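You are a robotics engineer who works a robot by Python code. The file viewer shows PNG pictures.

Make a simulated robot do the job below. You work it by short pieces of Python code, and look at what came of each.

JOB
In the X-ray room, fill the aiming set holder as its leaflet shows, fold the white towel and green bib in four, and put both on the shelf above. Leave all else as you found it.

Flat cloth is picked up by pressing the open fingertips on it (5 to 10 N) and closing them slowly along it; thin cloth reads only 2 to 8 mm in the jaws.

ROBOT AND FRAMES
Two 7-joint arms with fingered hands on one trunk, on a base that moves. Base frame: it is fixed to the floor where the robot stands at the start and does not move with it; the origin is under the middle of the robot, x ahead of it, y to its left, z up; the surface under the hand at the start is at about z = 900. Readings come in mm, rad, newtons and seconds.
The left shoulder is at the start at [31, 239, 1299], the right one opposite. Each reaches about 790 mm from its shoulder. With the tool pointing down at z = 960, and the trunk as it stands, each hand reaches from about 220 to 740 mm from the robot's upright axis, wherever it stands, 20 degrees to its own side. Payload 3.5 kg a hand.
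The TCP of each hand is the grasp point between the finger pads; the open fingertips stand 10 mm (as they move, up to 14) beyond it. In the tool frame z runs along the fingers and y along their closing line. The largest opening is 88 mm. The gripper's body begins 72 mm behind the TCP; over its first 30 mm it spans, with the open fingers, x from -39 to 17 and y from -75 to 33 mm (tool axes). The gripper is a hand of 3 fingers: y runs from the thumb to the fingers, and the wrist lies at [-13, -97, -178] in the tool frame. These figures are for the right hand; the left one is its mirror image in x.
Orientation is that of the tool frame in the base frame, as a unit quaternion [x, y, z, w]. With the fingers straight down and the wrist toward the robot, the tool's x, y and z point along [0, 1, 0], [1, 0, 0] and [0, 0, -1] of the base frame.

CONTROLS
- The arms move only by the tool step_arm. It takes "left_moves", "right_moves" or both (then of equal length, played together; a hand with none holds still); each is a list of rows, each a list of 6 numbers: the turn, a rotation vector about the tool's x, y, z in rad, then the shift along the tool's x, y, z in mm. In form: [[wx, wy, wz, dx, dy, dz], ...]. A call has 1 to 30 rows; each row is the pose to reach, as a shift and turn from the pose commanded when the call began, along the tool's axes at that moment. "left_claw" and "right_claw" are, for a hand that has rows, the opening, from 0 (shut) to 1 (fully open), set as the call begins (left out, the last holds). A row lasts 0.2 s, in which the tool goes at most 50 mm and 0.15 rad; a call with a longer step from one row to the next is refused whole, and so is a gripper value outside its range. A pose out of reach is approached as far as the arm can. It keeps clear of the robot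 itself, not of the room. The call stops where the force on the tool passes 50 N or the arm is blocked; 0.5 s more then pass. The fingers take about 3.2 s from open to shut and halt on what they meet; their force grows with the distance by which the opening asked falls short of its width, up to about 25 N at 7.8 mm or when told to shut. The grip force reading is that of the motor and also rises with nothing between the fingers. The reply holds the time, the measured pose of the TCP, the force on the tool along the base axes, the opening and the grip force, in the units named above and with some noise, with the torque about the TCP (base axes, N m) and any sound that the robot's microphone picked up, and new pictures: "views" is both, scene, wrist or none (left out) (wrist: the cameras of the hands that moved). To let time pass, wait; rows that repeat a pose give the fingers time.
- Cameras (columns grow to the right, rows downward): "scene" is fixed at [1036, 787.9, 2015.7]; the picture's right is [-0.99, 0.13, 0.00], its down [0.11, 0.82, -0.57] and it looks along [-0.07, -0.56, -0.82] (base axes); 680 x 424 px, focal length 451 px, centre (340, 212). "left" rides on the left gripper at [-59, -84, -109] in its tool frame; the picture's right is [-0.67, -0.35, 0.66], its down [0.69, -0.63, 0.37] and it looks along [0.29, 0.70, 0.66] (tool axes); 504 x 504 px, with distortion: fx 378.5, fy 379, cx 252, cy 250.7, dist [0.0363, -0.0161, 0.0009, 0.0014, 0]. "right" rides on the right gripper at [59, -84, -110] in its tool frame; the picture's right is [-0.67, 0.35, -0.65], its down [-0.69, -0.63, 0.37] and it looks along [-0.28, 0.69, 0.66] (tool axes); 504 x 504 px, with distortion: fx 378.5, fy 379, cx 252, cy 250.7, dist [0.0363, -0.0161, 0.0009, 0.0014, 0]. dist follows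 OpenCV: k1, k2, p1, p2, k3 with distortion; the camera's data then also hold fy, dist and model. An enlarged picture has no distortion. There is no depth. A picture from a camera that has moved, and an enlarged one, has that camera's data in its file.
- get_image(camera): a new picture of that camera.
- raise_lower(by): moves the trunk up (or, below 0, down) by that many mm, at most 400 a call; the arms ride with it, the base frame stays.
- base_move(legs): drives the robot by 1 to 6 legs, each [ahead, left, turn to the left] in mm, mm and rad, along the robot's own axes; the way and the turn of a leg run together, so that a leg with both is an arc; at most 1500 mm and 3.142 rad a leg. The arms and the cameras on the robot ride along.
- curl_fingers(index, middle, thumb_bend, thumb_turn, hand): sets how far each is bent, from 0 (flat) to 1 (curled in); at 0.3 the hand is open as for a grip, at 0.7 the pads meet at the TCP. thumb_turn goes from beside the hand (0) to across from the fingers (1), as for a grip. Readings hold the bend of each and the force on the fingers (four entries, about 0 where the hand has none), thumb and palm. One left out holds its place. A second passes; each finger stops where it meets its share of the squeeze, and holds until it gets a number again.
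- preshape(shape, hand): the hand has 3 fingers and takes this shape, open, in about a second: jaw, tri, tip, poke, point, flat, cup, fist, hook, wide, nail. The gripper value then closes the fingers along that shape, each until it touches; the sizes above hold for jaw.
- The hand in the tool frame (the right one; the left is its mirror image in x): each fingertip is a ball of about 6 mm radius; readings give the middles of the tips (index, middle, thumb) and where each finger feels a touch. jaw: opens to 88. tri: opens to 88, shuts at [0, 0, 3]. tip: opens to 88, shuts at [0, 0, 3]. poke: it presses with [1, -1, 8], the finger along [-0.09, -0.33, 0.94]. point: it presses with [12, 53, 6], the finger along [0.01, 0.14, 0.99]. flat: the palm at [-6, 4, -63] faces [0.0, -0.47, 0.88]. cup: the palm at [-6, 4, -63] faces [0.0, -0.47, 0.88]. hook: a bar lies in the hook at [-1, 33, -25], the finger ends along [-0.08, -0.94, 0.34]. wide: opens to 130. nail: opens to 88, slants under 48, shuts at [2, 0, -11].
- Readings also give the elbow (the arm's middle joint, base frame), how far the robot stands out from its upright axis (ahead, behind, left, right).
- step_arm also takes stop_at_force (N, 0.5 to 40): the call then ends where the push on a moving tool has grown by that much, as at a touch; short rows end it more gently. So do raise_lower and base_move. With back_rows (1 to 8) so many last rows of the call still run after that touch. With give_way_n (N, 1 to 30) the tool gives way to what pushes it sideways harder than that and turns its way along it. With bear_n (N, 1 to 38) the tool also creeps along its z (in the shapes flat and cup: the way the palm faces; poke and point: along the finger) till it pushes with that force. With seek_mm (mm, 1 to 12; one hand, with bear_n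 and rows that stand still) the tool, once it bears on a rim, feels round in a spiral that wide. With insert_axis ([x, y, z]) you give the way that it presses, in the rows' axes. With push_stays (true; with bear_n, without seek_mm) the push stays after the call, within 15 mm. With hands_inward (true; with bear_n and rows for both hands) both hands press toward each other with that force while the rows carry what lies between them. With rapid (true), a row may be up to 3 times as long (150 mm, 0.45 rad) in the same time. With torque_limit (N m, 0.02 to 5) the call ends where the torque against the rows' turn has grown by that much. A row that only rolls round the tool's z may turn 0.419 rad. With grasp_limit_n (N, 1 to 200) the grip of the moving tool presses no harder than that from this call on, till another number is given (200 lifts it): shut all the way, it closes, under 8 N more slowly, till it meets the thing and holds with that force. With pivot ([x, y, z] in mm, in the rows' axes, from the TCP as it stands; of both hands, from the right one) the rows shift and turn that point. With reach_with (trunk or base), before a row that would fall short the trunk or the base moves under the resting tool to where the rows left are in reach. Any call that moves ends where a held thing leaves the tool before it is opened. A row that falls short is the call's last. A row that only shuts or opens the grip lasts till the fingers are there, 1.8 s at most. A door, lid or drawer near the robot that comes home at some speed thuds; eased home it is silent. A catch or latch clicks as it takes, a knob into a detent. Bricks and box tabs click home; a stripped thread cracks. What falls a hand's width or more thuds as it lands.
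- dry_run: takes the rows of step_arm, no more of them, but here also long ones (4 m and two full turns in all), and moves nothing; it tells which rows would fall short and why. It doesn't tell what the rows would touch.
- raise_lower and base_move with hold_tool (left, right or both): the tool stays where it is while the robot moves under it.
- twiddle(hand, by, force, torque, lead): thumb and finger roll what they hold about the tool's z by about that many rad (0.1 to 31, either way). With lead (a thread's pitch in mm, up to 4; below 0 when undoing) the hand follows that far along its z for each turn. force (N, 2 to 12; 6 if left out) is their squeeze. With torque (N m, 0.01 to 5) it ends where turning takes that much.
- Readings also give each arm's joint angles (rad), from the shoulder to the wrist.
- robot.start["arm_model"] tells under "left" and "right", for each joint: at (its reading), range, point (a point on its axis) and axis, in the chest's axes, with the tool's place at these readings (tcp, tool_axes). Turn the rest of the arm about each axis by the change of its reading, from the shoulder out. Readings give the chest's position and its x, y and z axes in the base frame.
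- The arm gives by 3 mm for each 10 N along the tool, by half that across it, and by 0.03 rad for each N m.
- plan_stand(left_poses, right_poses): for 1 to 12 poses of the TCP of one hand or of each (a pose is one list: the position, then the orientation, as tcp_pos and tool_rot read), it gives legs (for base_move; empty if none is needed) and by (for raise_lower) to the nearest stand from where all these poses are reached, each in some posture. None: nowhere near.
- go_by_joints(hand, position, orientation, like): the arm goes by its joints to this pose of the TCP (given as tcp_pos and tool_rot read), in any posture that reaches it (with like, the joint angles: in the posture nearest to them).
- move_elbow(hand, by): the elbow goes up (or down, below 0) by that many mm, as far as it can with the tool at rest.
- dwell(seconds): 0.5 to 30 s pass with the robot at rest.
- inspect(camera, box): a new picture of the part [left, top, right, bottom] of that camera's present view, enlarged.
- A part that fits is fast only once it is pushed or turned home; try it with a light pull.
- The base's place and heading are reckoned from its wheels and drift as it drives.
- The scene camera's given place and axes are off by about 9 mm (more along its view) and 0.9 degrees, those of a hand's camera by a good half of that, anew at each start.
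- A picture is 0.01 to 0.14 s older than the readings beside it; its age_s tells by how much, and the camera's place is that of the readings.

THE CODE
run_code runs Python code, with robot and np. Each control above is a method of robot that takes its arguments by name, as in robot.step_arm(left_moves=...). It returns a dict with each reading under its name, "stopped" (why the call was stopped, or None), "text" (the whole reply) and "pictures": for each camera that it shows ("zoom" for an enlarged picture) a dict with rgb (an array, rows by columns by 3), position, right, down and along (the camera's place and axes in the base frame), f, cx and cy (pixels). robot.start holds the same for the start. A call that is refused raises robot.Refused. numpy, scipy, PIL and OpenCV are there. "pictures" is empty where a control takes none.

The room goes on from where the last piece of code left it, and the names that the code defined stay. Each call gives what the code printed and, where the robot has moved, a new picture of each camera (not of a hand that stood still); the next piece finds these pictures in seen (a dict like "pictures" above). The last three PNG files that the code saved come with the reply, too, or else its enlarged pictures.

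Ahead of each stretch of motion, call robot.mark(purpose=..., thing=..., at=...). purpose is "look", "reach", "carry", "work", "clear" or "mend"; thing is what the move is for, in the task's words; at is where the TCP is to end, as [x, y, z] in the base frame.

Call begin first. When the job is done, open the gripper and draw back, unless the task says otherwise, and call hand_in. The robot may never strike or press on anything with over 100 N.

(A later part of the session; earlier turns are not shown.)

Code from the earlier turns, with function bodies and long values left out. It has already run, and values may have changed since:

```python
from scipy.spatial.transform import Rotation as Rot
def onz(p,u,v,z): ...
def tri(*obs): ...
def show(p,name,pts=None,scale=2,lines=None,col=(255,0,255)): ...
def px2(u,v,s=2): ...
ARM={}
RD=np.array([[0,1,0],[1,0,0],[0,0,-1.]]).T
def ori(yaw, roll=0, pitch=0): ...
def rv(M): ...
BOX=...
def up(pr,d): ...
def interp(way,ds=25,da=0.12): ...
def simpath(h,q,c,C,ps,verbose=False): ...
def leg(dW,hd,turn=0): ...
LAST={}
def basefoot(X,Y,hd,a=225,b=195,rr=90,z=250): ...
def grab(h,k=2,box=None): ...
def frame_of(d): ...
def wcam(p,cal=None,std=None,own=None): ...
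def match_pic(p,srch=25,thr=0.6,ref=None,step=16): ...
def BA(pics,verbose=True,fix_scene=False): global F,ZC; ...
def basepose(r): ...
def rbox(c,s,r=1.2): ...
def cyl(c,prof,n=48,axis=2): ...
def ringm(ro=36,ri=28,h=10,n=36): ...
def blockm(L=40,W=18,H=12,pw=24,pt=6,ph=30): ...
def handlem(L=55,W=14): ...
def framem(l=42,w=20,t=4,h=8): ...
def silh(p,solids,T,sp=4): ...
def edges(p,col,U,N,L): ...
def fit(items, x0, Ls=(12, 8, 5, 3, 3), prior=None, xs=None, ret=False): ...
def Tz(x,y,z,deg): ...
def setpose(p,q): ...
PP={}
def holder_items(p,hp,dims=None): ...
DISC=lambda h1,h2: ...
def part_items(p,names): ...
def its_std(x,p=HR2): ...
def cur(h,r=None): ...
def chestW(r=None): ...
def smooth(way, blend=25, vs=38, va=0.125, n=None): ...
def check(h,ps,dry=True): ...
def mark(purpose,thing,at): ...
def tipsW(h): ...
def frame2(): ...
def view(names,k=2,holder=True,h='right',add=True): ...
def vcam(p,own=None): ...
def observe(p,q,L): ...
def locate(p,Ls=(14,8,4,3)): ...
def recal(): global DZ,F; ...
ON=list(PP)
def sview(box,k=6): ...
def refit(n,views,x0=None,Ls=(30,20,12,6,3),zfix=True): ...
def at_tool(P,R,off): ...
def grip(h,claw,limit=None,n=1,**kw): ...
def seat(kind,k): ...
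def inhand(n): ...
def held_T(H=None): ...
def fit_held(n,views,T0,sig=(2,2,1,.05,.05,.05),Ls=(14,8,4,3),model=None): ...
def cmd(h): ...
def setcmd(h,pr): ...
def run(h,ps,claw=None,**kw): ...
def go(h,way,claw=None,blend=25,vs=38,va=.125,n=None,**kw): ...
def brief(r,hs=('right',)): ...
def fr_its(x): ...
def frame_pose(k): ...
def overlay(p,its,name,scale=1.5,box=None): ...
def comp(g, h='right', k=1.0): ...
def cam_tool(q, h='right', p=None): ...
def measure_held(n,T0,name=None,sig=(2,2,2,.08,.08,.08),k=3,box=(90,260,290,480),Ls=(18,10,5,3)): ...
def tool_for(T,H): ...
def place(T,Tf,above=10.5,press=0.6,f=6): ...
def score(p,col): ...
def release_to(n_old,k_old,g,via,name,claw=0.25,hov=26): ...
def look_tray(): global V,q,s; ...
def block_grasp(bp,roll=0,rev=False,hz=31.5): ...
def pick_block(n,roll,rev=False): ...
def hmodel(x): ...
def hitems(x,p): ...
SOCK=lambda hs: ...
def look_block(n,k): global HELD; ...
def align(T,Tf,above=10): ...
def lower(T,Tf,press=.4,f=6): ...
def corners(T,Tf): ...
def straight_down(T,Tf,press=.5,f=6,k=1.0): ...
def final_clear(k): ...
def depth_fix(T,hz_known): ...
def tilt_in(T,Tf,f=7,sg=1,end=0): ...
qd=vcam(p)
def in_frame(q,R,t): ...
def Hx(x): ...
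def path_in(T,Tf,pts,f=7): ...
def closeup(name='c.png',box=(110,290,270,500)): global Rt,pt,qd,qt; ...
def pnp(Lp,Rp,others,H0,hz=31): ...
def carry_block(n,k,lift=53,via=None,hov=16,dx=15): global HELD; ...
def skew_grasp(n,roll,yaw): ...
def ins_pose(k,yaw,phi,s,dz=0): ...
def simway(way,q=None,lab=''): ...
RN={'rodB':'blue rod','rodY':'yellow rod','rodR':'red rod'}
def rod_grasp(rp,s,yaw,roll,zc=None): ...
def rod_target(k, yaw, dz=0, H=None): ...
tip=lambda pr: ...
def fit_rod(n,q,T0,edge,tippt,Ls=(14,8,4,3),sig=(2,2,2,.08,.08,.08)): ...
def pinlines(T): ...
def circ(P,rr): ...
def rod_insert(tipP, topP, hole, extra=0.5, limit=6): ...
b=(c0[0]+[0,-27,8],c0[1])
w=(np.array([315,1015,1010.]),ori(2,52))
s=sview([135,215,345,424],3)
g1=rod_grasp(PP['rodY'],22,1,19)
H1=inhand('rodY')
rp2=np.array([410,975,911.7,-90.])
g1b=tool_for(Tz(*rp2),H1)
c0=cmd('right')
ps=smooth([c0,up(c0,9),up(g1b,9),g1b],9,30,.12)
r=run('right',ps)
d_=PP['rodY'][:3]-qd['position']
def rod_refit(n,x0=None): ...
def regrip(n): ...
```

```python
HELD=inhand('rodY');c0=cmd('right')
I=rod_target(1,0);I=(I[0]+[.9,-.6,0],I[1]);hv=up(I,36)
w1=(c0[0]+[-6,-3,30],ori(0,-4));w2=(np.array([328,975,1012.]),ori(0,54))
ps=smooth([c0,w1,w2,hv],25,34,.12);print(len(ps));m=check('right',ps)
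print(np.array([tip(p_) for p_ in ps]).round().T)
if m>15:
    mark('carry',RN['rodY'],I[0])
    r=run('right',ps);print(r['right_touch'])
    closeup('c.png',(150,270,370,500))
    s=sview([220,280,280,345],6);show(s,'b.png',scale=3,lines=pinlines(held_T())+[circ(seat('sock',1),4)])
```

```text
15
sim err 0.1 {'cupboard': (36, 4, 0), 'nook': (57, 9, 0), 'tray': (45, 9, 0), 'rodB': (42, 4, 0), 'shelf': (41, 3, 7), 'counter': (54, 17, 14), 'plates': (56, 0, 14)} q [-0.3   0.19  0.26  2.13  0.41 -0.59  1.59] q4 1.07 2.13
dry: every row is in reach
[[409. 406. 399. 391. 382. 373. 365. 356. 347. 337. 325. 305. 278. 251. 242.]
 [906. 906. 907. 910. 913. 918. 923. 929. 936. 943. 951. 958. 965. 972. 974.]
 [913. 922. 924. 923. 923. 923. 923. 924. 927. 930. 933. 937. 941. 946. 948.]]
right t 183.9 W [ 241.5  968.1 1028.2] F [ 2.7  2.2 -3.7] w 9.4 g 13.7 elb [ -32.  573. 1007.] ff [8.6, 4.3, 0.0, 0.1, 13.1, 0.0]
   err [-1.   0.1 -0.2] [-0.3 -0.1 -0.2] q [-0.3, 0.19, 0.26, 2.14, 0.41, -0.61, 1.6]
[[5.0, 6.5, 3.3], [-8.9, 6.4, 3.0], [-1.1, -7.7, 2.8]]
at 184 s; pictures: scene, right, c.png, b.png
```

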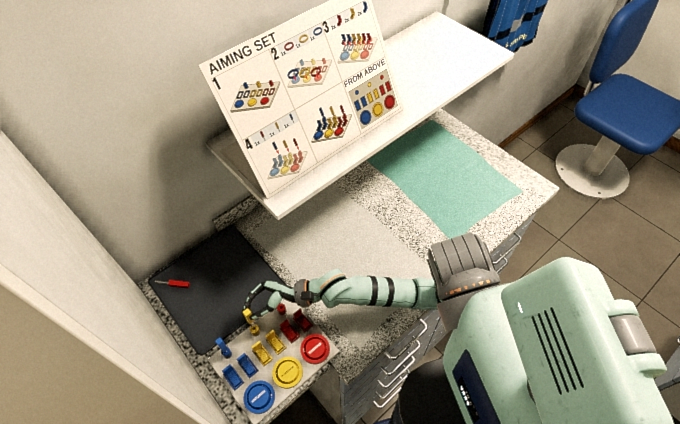

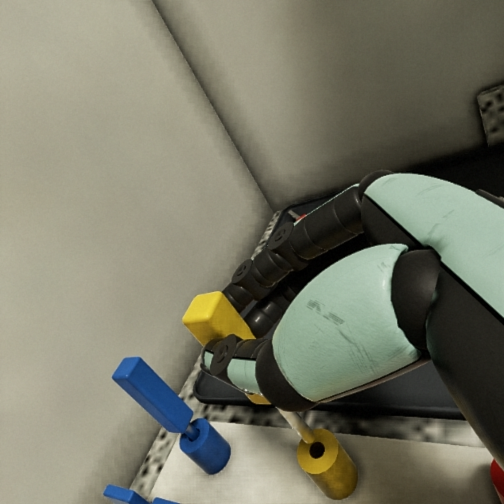

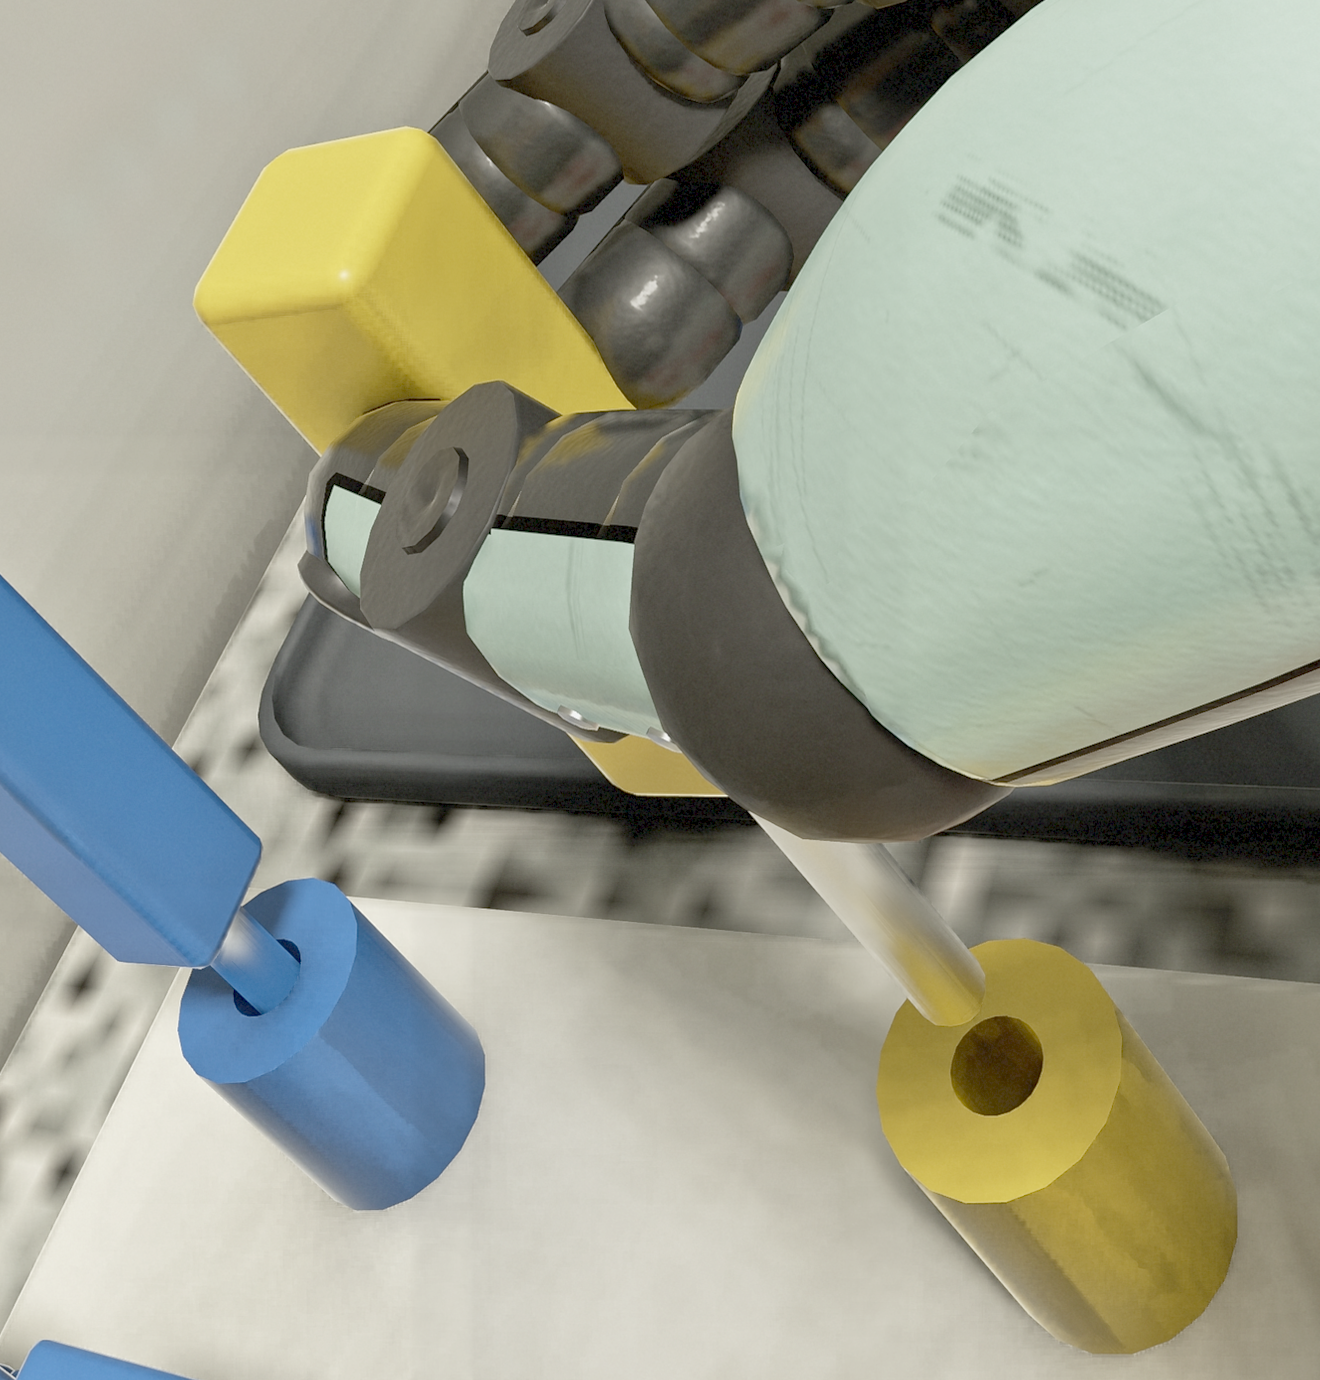

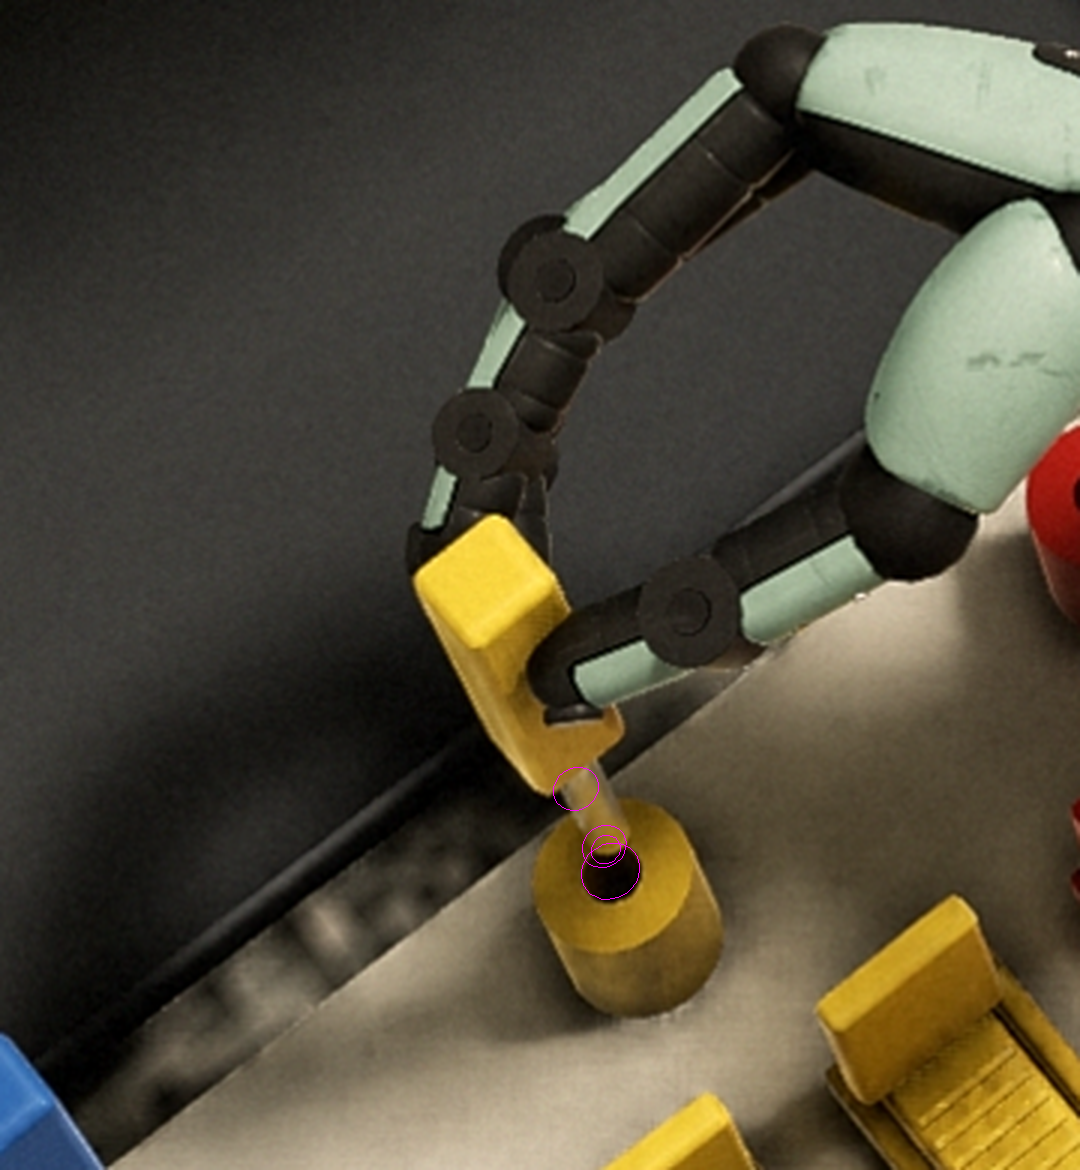

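```python
def rod_meas(ring_h,ring_s,hole_h,hole_s,top_h,top_s,sc=3):
    Pt,e1=tri((qd,*ring_h),(s,*px2(*ring_s,sc)));Ph,e2=tri((qd,*hole_h),(s,*px2(*hole_s,sc)));Pu,e3=tri((qd,*top_h),(s,*px2(*top_s,sc)))
    print('ring',Pt,e1,'hole',Ph,e2,'top',Pu,e3,'len',np.linalg.norm(Pu-Pt).round(1))
    z=Pu[2]-93.5;a=onz(qd,*ring_h,z);b=onz(s,*px2(*ring_s,sc),z);print('at z',a,b,'holes',onz(qd,*hole_h,939.5),onz(s,*px2(*hole_s,sc),939.5))
    d1=a-onz(qd,*hole_h,939.5);d2=b-onz(s,*px2(*hole_s,sc),939.5);print('offsets',d1,d2)
    P=onz(s,*px2(*hole_s,sc),939.5);t_=P+(d1+2*d2)/3-[0,0,1.3]
    return t_,Pu,P
t_,Pu,P=rod_meas((950,988),(608,833),(996,1065),(611,873),(314,217),(486,580));print(t_,Pu,P)
```

```text
ring [241.2 972.7 951.7] [0.0, 0.0] hole [241.6 974.5 939. ] [0.1, 0.1] top [ 239.7  973.4 1042.9] [0.0, 0.0] len 91.1
at z [242.4 974.1 949.4] [242.2 972.5 949.4] holes [241.2 974.2 939.5] [241.5 974.6 939.5]
offsets [ 1.1 -0.1  9.9] [ 0.7 -2.1  9.9]
[242.3 973.1 948.1] [ 239.7  973.4 1042.9] [241.5 974.6 939.5]
at 184 s; pictures: none, as the robot has not moved
```

```python
r=rod_insert(np.array([241.3,972.8,949.6]),np.array([239.9,973.4,1042.9]),[241.6,974.5])
closeup('c.png',(150,270,370,500))
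```

```text
sim err 0.3 {'counter': (41, 18, 8), 'plates': (18, 0, 9), 'sockets': (43, 0, 9), 'blocks': (47, 0, 9), 'holder': (59, 0, 9)} q [-0.3   0.19  0.23  2.01  0.38 -0.45  1.55] q4 2.01 2.1
right t 186.2 W [243.1 969.9 991.5] F [4.  2.3 0.3] w 9.4 g 14.1 elb [ -35.  573. 1006.] ff [8.7, 4.5, 0.0, 0.0, 13.1, 0.0]
   err [-0.9  0.8  0.4] [-0.  -0.2 -0. ] q [-0.3, 0.19, 0.23, 2.02, 0.38, -0.46, 1.54]
[[5.3, 5.4, 2.7], [-9.2, 5.3, 2.7], [0.0, -7.7, 1.5]]
at 186 s; pictures: scene, right, c.png
```

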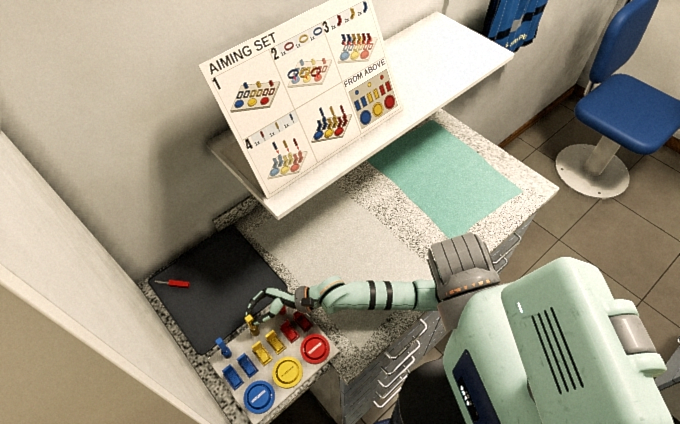

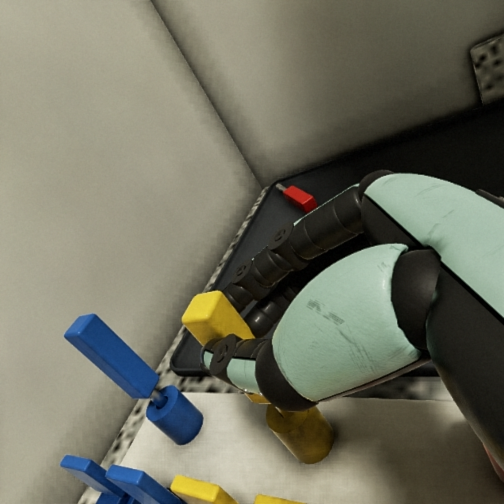

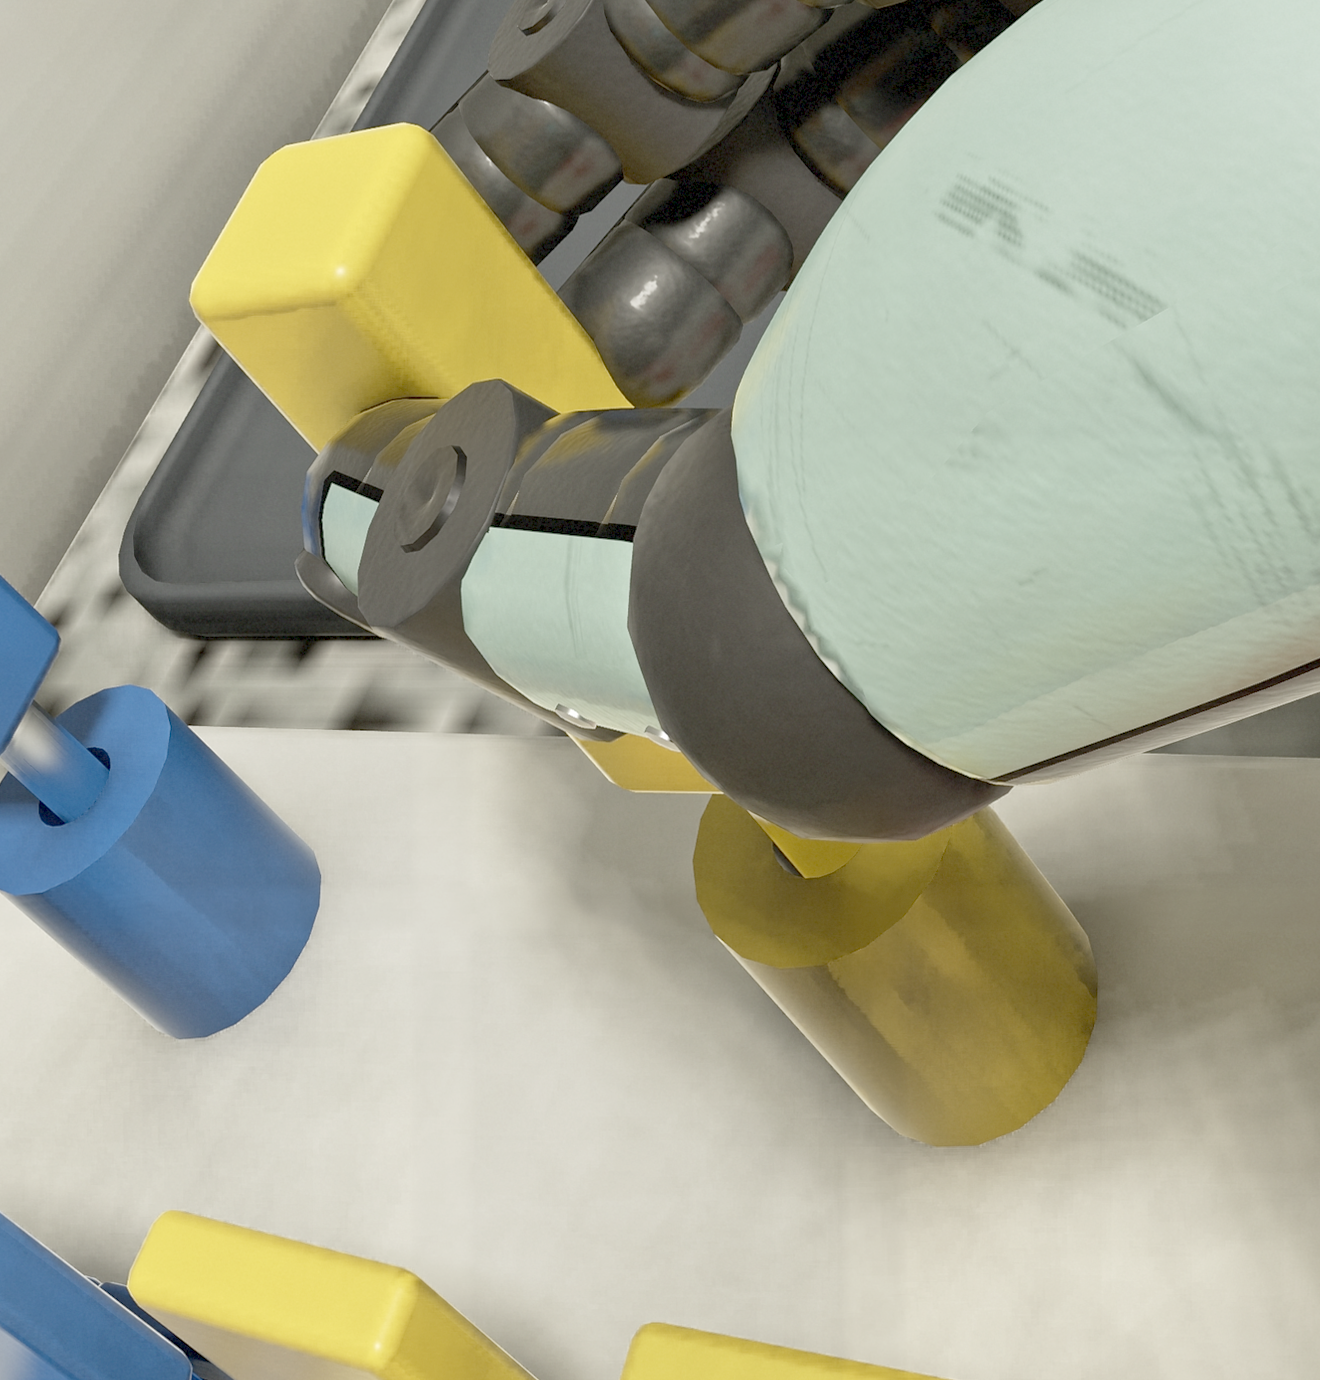

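```python
BOX['rodY']=([232,965,940],[251,984,1009])
c,C=chestW();q0=np.array(LAST['r']['right_joint angles']);c0=cmd('right')
def rod_target(k,yaw,dz=0,H=None):
    H=H or HELD
    ey=np.array([np.cos(np.radians(yaw)),np.sin(np.radians(yaw)),0]);ex=np.array([0,0,-1.]);Ro=np.stack([ex,ey,np.cross(ex,ey)],1)
    return tool_for((Ro,seat('sock',k)+[-.3,0,-27.7+67.5+dz]),H)
for yw,rl,s_ in [(-31,23,42),(-28,21,42),(-35,25,43)]:
    g=rod_grasp(PP['rodR'],s_,yw,rl);print(yw,rl,s_,g[0],(g[0]+np.array([[5.3,10,3.8],[-9.3,10,3.0],[0.2,-10,2.5]])@g[1].T)[:,2])
    b=(c0[0]+[0,-27,8],c0[1]);w=(np.array([335,945,1015.]),ori(-8,55));pre=(g[0]+[-6,-12,26],g[1])
    q=simway([c0,b,w,pre],lab='  to red');q=simway([pre,(g[0]+[0,0,14],g[1]),g],q,'  down');print('  ',q.round(2))
    for rot in (0,1):
        rp=PP['rodR'].copy()
        if rot: rp[3]=yw+90;rp[:2]=g[0][:2]+(g[1]@[-1,-.5,3])[:2]+(s_-27.5)*np.array([np.cos(np.radians(rp[3])),np.sin(np.radians(rp[3]))])
        Ro,t=Tz(*rp);H=(g[1].T@Ro,g[1].T@(t-g[0]))
        I=rod_target(2,270,0,H);print('  I',I[0],Rot.from_matrix(I[1]@RD.T).as_euler('ZXY',degrees=True))
        way=[g,(g[0]+[-12,-18,22],g[1]),(np.array([400,950,975.]),ori(15,0)),(np.array([320,890,1020.]),ori(62,-45)),up(I,36)]
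        q1=simway(way,q,'   lift');q1=simway([up(I,36),I],q1,'   ins');print('   ',q1.round(2))
print(ARM['right']['rng'])
```

```text
-31 23 42 [ 479.3 1042.8  918.2] [916.8 911.8 916. ]
  to red 0.3 {'plates': (23, 0, 0), 'cupboard': (23, 4, 10)} margins [0.82 0.61 2.18 0.44 2.4  1.42 1.03] elbow [ 143.  810. 1109.]
  down 0.0 {'cupboard': (11, 4, 2)} margins [1.88 0.89 2.29 0.57 2.83 1.53 0.99] elbow [ 151.  828. 1132.]
   [ 0.8  0.5  0.2  0.6 -0.  -1.2  2. ]
  I [234.7 891.  993.9] [125.5 -61.3  39.1]
   lift 0.4 {'cupboard': (18, 4, 0)} margins [1.03 0.86 2.2  0.09 2.25 1.05 1.01] elbow [ 166.  551. 1126.]
   ins 0.0 {} margins [1.02 1.4  2.11 0.12 2.58 1.13 2.63] elbow [ 160.  549. 1119.]
    [-0.1  1.  -0.5  2.3  0.2 -1.7  0.4]
  I [234.7 891.  994.1] [ 90. -67.  -0.]
   lift 0.4 {'cupboard': (18, 4, 0)} margins [0.88 0.86 2.22 0.1  2.25 1.05 1.01] elbow [ 150.  517. 1131.]
   ins 0.0 {} margins [0.88 1.39 2.14 0.13 2.67 1.42 2.4 ] elbow [ 142.  518. 1120.]
    [-0.3  1.  -0.4  2.3 -0.2 -1.4  0.6]
-28 21 42 [ 479.4 1042.9  917.9] [916.3 911.8 915.7]
  to red 0.3 {'plates': (23, 0, 0), 'cupboard': (22, 4, 10)} margins [0.82 0.61 2.18 0.44 2.4  1.42 1.09] elbow [ 148.  808. 1113.]
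  down 0.0 {'cupboard': (10, 4, 2)} margins [1.88 0.91 2.32 0.55 2.8  1.54 1.06] elbow [ 154.  827. 1136.]
   [ 0.8  0.5  0.2  0.6  0.  -1.2  1.9]
  I [234.9 891.  993.8] [132.5 -60.9  46.4]
   lift 0.1 {'cupboard': (18, 4, 0)} margins [1.06 0.88 2.16 0.1  2.24 1.05 1.07] elbow [ 171.  557. 1128.]
   ins 0.0 {} margins [1.06 1.42 2.07 0.13 2.56 1.09 2.64] elbow [ 165.  556. 1121.]
    [-0.1  1.  -0.5  2.3  0.2 -1.7  0.4]
  I [234.9 891.  993.9] [ 90. -69.   0.]
   lift 0.3 {'cupboard': (18, 4, 0)} margins [0.9  0.88 2.18 0.11 2.24 1.05 1.07] elbow [ 153.  519. 1133.]
   ins 0.0 {} margins [0.9  1.4  2.1  0.14 2.63 1.4  2.37] elbow [ 145.  521. 1122.]
    [-0.2  1.  -0.5  2.3 -0.2 -1.4  0.6]
-35 25 43 [ 478.4 1042.1  918.4] [917.2 911.8 916.3]
  to red 0.3 {'plates': (23, 0, 0), 'cupboard': (22, 4, 10)} margins [0.82 0.61 2.18 0.44 2.4  1.42 0.95] elbow [ 137.  814. 1107.]
  down 0.0 {'cupboard': (10, 4, 1)} margins [1.88 0.86 2.26 0.58 2.76 1.52 0.9 ] elbow [ 146.  831. 1129.]
   [ 0.8  0.5  0.3  0.6 -0.1 -1.2  2.1]
  I [234.4 891.  995. ] [116.8 -61.7  29.8]
   lift 0.3 {'cupboard': (17, 4, 0), 'rodY': (34, 21, 0)} margins [0.99 0.83 2.22 0.08 2.27 1.05 0.92] elbow [ 159.  542. 1123.]
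   ins 0.0 {} margins [0.98 1.38 2.16 0.11 2.61 1.2  2.62] elbow [ 153.  540. 1116.]
    [-0.2  1.  -0.4  2.3  0.2 -1.6  0.4]
  I [234.4 891.  995.2] [ 90. -65.   0.]
   lift 0.4 {'cupboard': (17, 4, 0), 'rodY': (34, 21, 0)} margins [0.87 0.83 2.22 0.09 2.27 1.05 0.92] elbow [ 145.  515. 1127.]
   ins 0.0 {} margins [0.87 1.37 2.18 0.12 2.72 1.44 2.45] elbow [ 137.  515. 1117.]
    [-0.3  1.  -0.4  2.3 -0.1 -1.4  0.6]
[[-1.2  3. ]
 [-0.4  2.6]
 [-2.6  2.6]
 [ 0.   2.5]
 [-2.9  2.9]
 [-2.9  2.9]
 [-3.   3. ]]
at 186 s; pictures: none, as the robot has not moved
```

```python
g=rod_grasp(PP['rodR'],42,-31,23)
b=(c0[0]+[0,-27,8],c0[1]);w=(np.array([335,945,1015.]),ori(-8,55));pre=(g[0]+[-5,-10,24],g[1])
ps=smooth([c0,b,w,pre],20,36,.125);assert check('right',ps)>15
mark('clear',RN['rodY'],b[0])
r=grip('right',0.35)
mark('reach',RN['rodR'],g[0])
r=run('right',ps)
ON[:]=['rodR']
s=sview([135,215,345,424],3);overlay(s,part_items(None,['rodR']),'b.png',1.6)
closeup('c.png',(60,130,340,420))
rod_refit('rodR');overlay(qd,part_items(None,['rodR']),'a.png',.6)
```

```text
sim err 0.3 {'counter': (45, 18, 0), 'plates': (22, 0, 0), 'sockets': (47, 5, 0), 'blocks': (51, 0, 0), 'rodY': (46, 21, 9), 'shelf': (57, 3, 5), 'cupboard': (21, 4, 10)} q [ 0.7   0.48  0.29  0.84  0.03 -1.37  1.97] q4 0.84 2.07
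dry: every row is in reach
right t 187.7 W [243.1 970.  991. ] F [ 3.6  2.3 -1.9] w 29.8 g 0.1 elb [ -35.  573. 1006.] ff [0.0, 0.0, 0.0, 0.0, 0.0, 0.1]
   tips [[5.6, 22.1, 4.3], [-8.6, 20.4, 2.6], [-0.8, -21.8, 3.1]]
right t 190.3 W [ 474.2 1031.7  942. ] F [ 2.   0.1 -1.2] w 30.1 g 0.0 elb [ 143.  809. 1108.] ff [0.0, 0.1, 0.0, 0.1, 0.0, 0.1]
   err [-0.1 -1.1 -0.2] [-0.3  0.1 -0. ] q [0.68, 0.48, 0.29, 0.88, 0.05, -1.4, 1.98]
rodR [ 489.9 1052.9  911.3   41.4] -> [ 491.1 1052.6  908.7   41.5] ([406], 0.1)
[ 489.9 1053.   911.1   41.5]
at 190 s; pictures: scene, right, b.png, c.png, a.png
```

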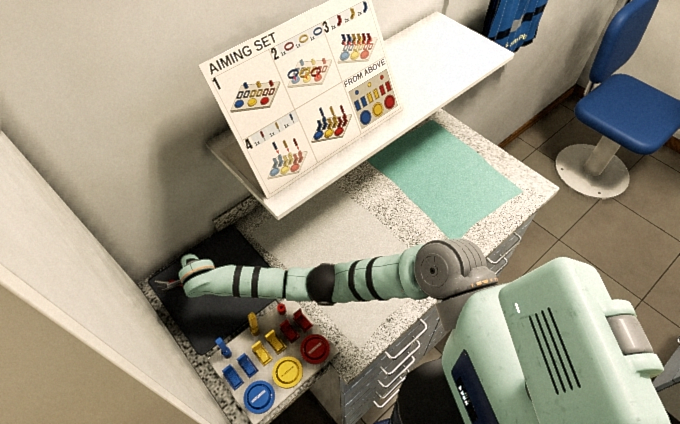

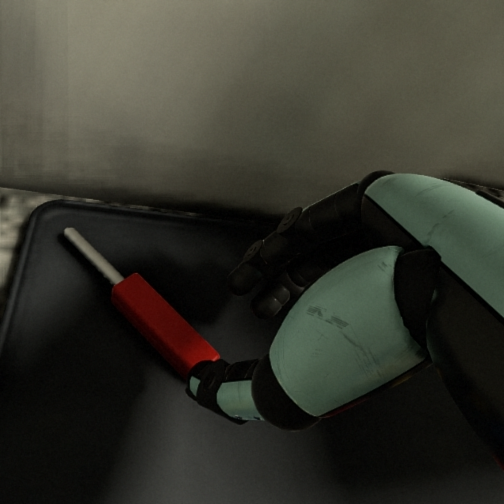

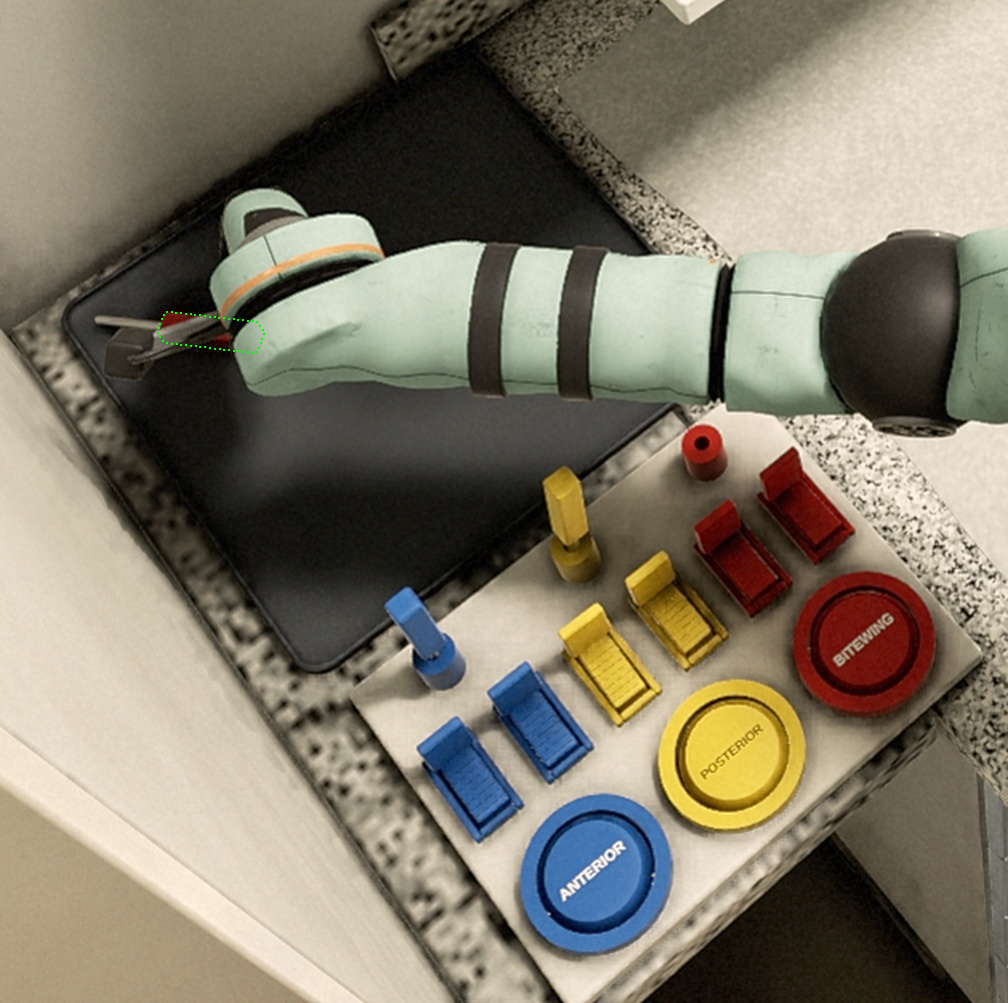

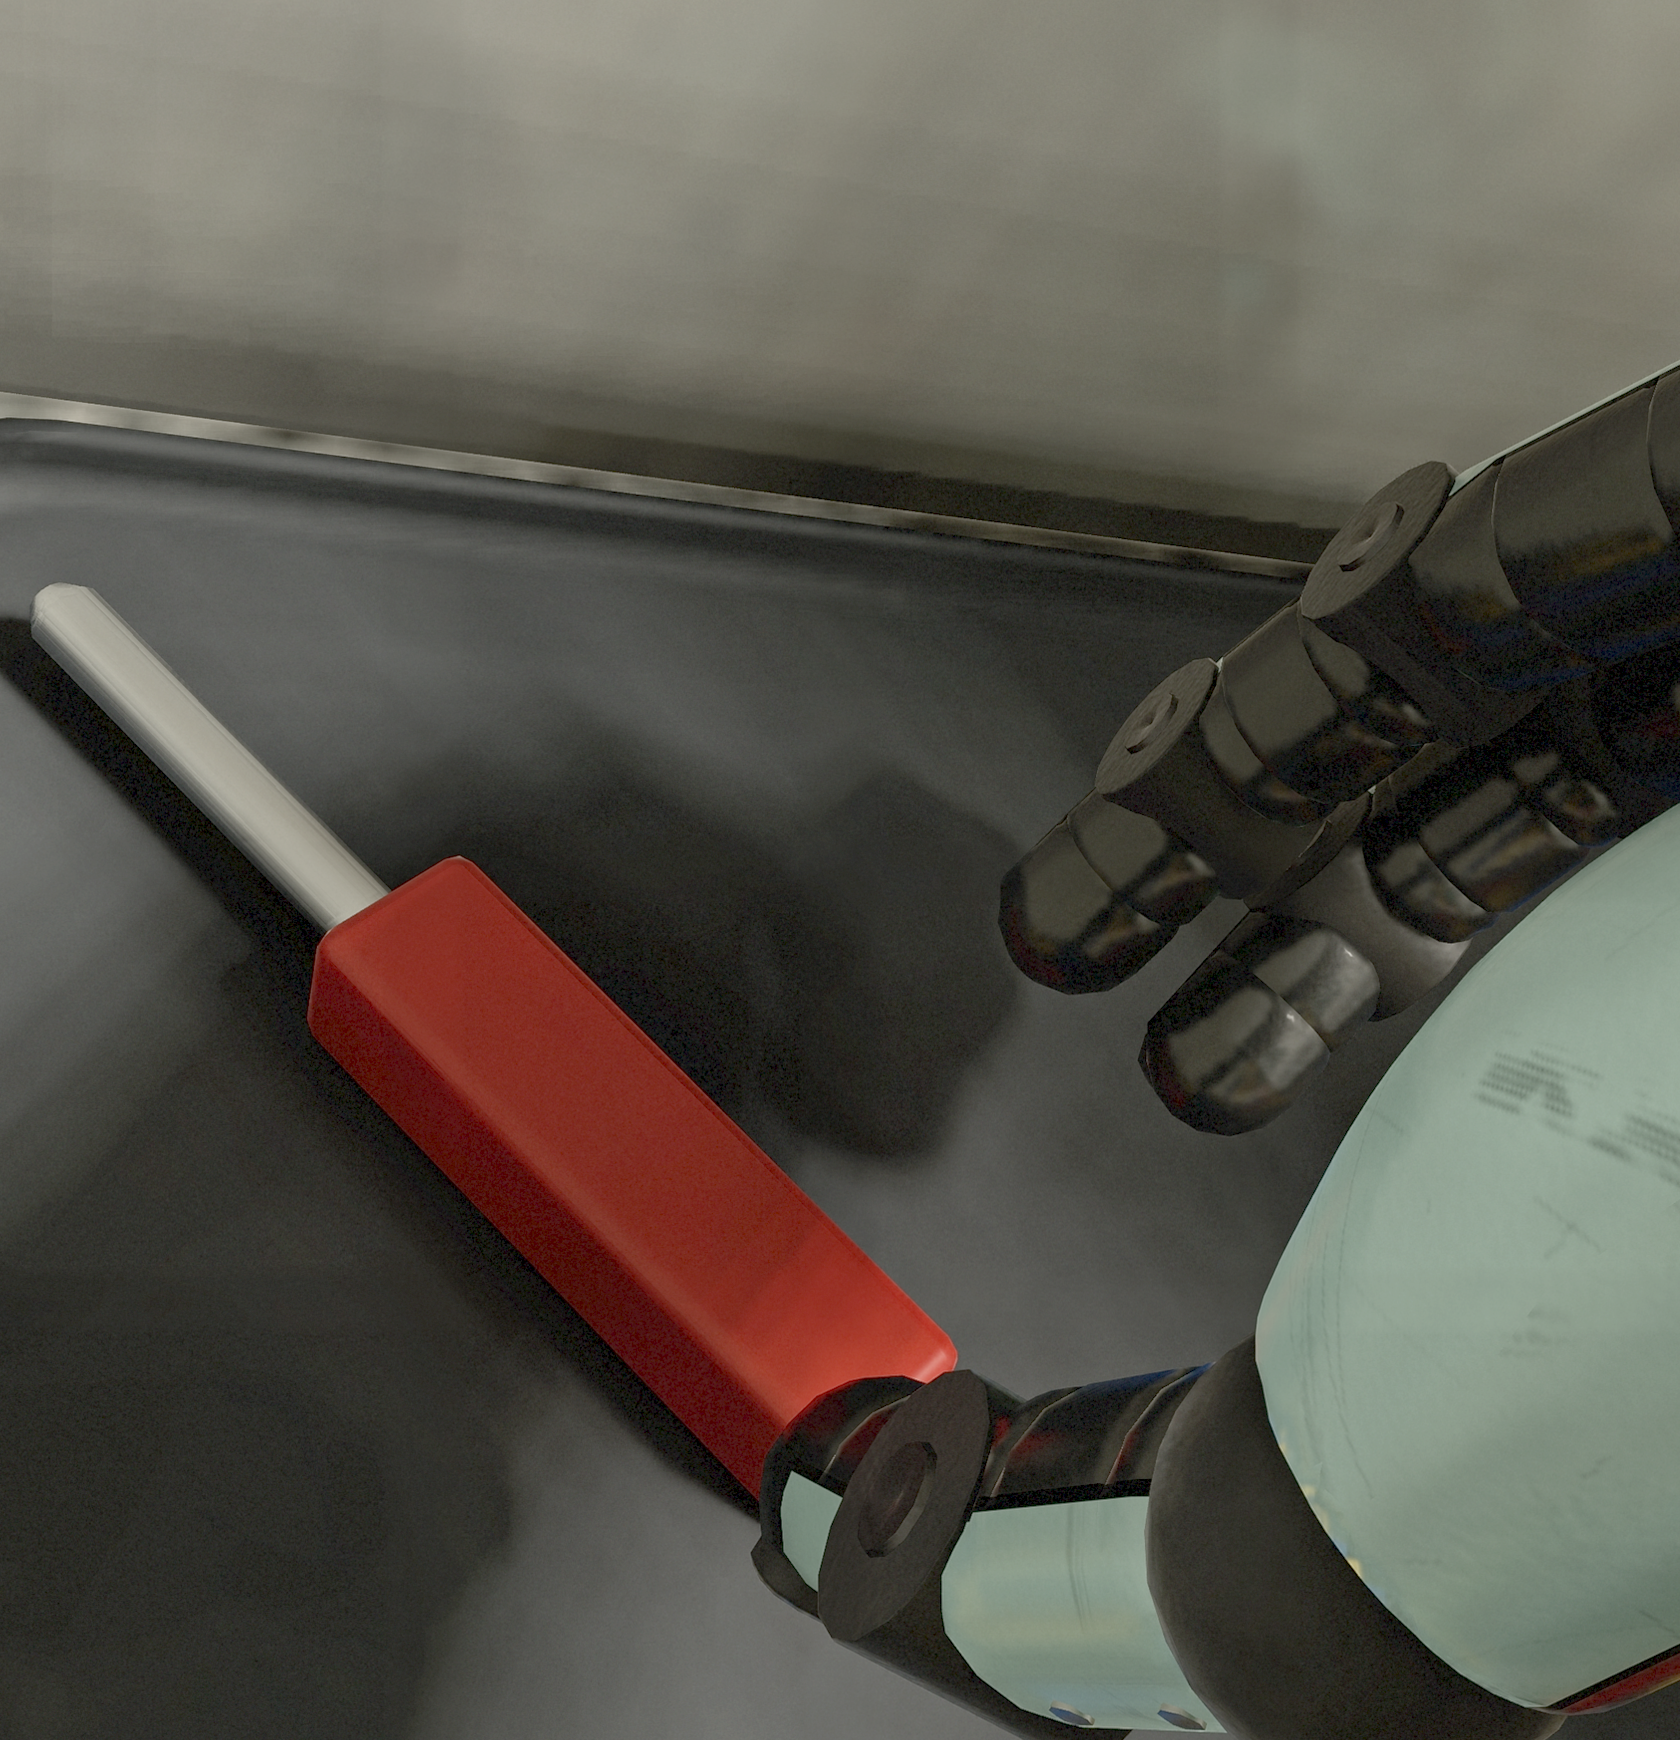

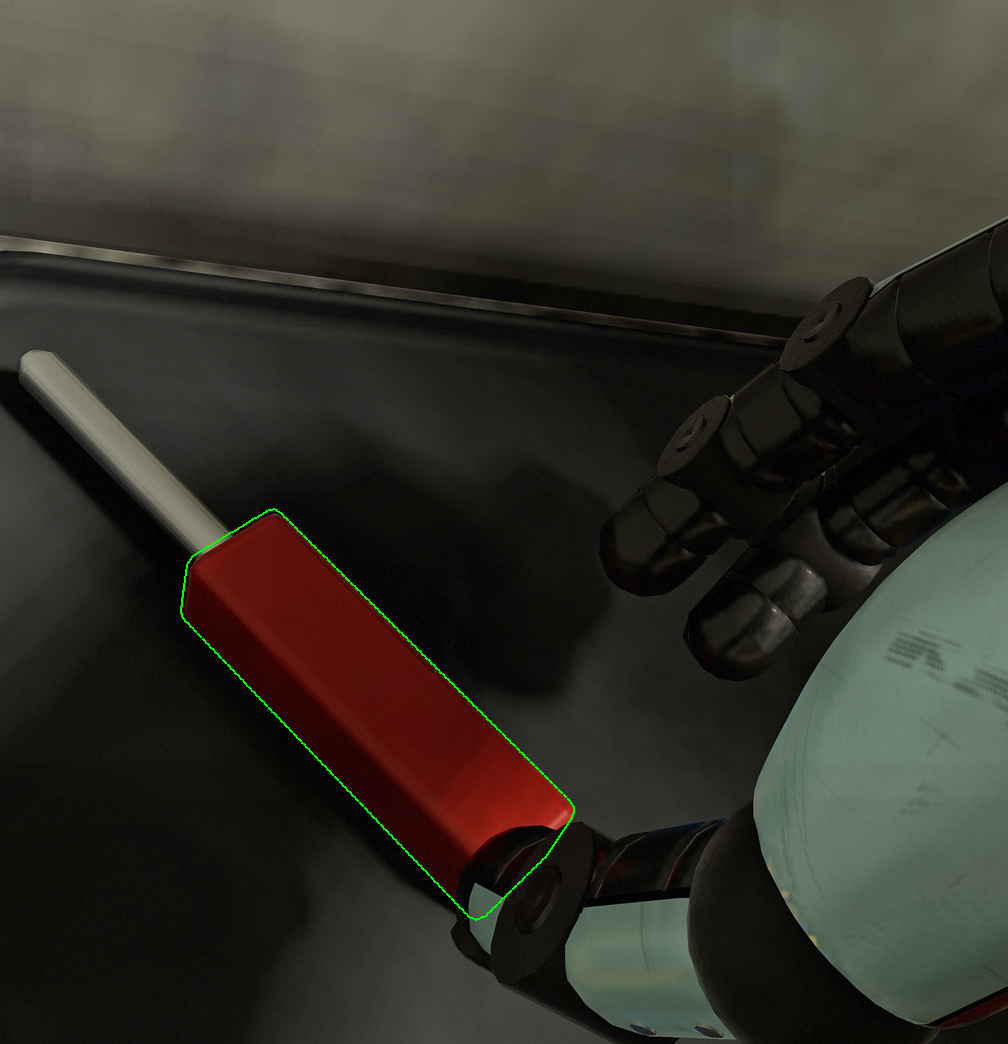

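```python
g=rod_grasp(PP['rodR'],42,-31,23);gc=comp(g,k=.7)
ps=smooth([cmd('right'),up(gc,13),up(gc,.3)],6,6,.12);print(len(ps));check('right',ps)
r=run('right',ps,stop_at_force=7);print(tipsW('right'))
if not r['stopped'] and np.linalg.norm(cur('right')[0]-g[0])<2.5:
    r=grip('right',0,14);print(r['right_touch']);print(tipsW('right'))
closeup('c.png',(40,110,340,420))
rod_refit('rodR');overlay(qd,part_items(None,['rodR']),'a.png',.6)
```

```text
7
sim err 0.3 {'cupboard': (10, 4, 6), 'rodY': (39, 21, 6), 'tray': (38, 9, 6), 'nook': (50, 9, 6)} q [ 0.76  0.5   0.22  0.63 -0.01 -1.22  2.02] q4 0.63 0.84
dry: every row is in reach
right t 192.1 W [ 479.1 1043.4  917.7] F [ 1.9 -0.2  0. ] w 30.1 g 0.1 elb [ 149.  825. 1127.] ff [0.0, 0.4, 0.1, 0.1, 0.0, 0.0]
   err [-0.3 -0.4 -1. ] [-0.5 -0.  -0.1] q [0.75, 0.5, 0.23, 0.66, -0.01, -1.25, 2.01]
[[ 501.6 1037.8  916. ]
 [ 493.1 1026.9  912. ]
 [ 460.7 1055.   914.4]]
right t 194.0 W [ 479.2 1043.2  918.2] F [ 1.6 -0.8 -0.4] w 8.3 g 9.4 elb [ 149.  825. 1127.] ff [5.4, 3.5, 0.1, 0.0, 8.8, 0.1]
   tips [[4.4, 10.0, 2.6], [-9.4, 7.3, 3.2], [0.1, -13.2, 1.5]]
[[5.6, 6.6, 4.0], [-8.1, 3.4, 3.8], [-0.7, -9.3, 2.1]]
[[ 490.4 1042.3  917.5]
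 [ 481.7 1033.   911.6]
 [ 468.3 1050.5  916.8]]
rodR [ 489.9 1053.   911.1   41.5] -> [ 488.3 1055.   910.4   47.1] ([368], 0.22)
[ 487.9 1055.2  911.1   47.1]
at 194 s; pictures: scene, right, c.png, a.png
```

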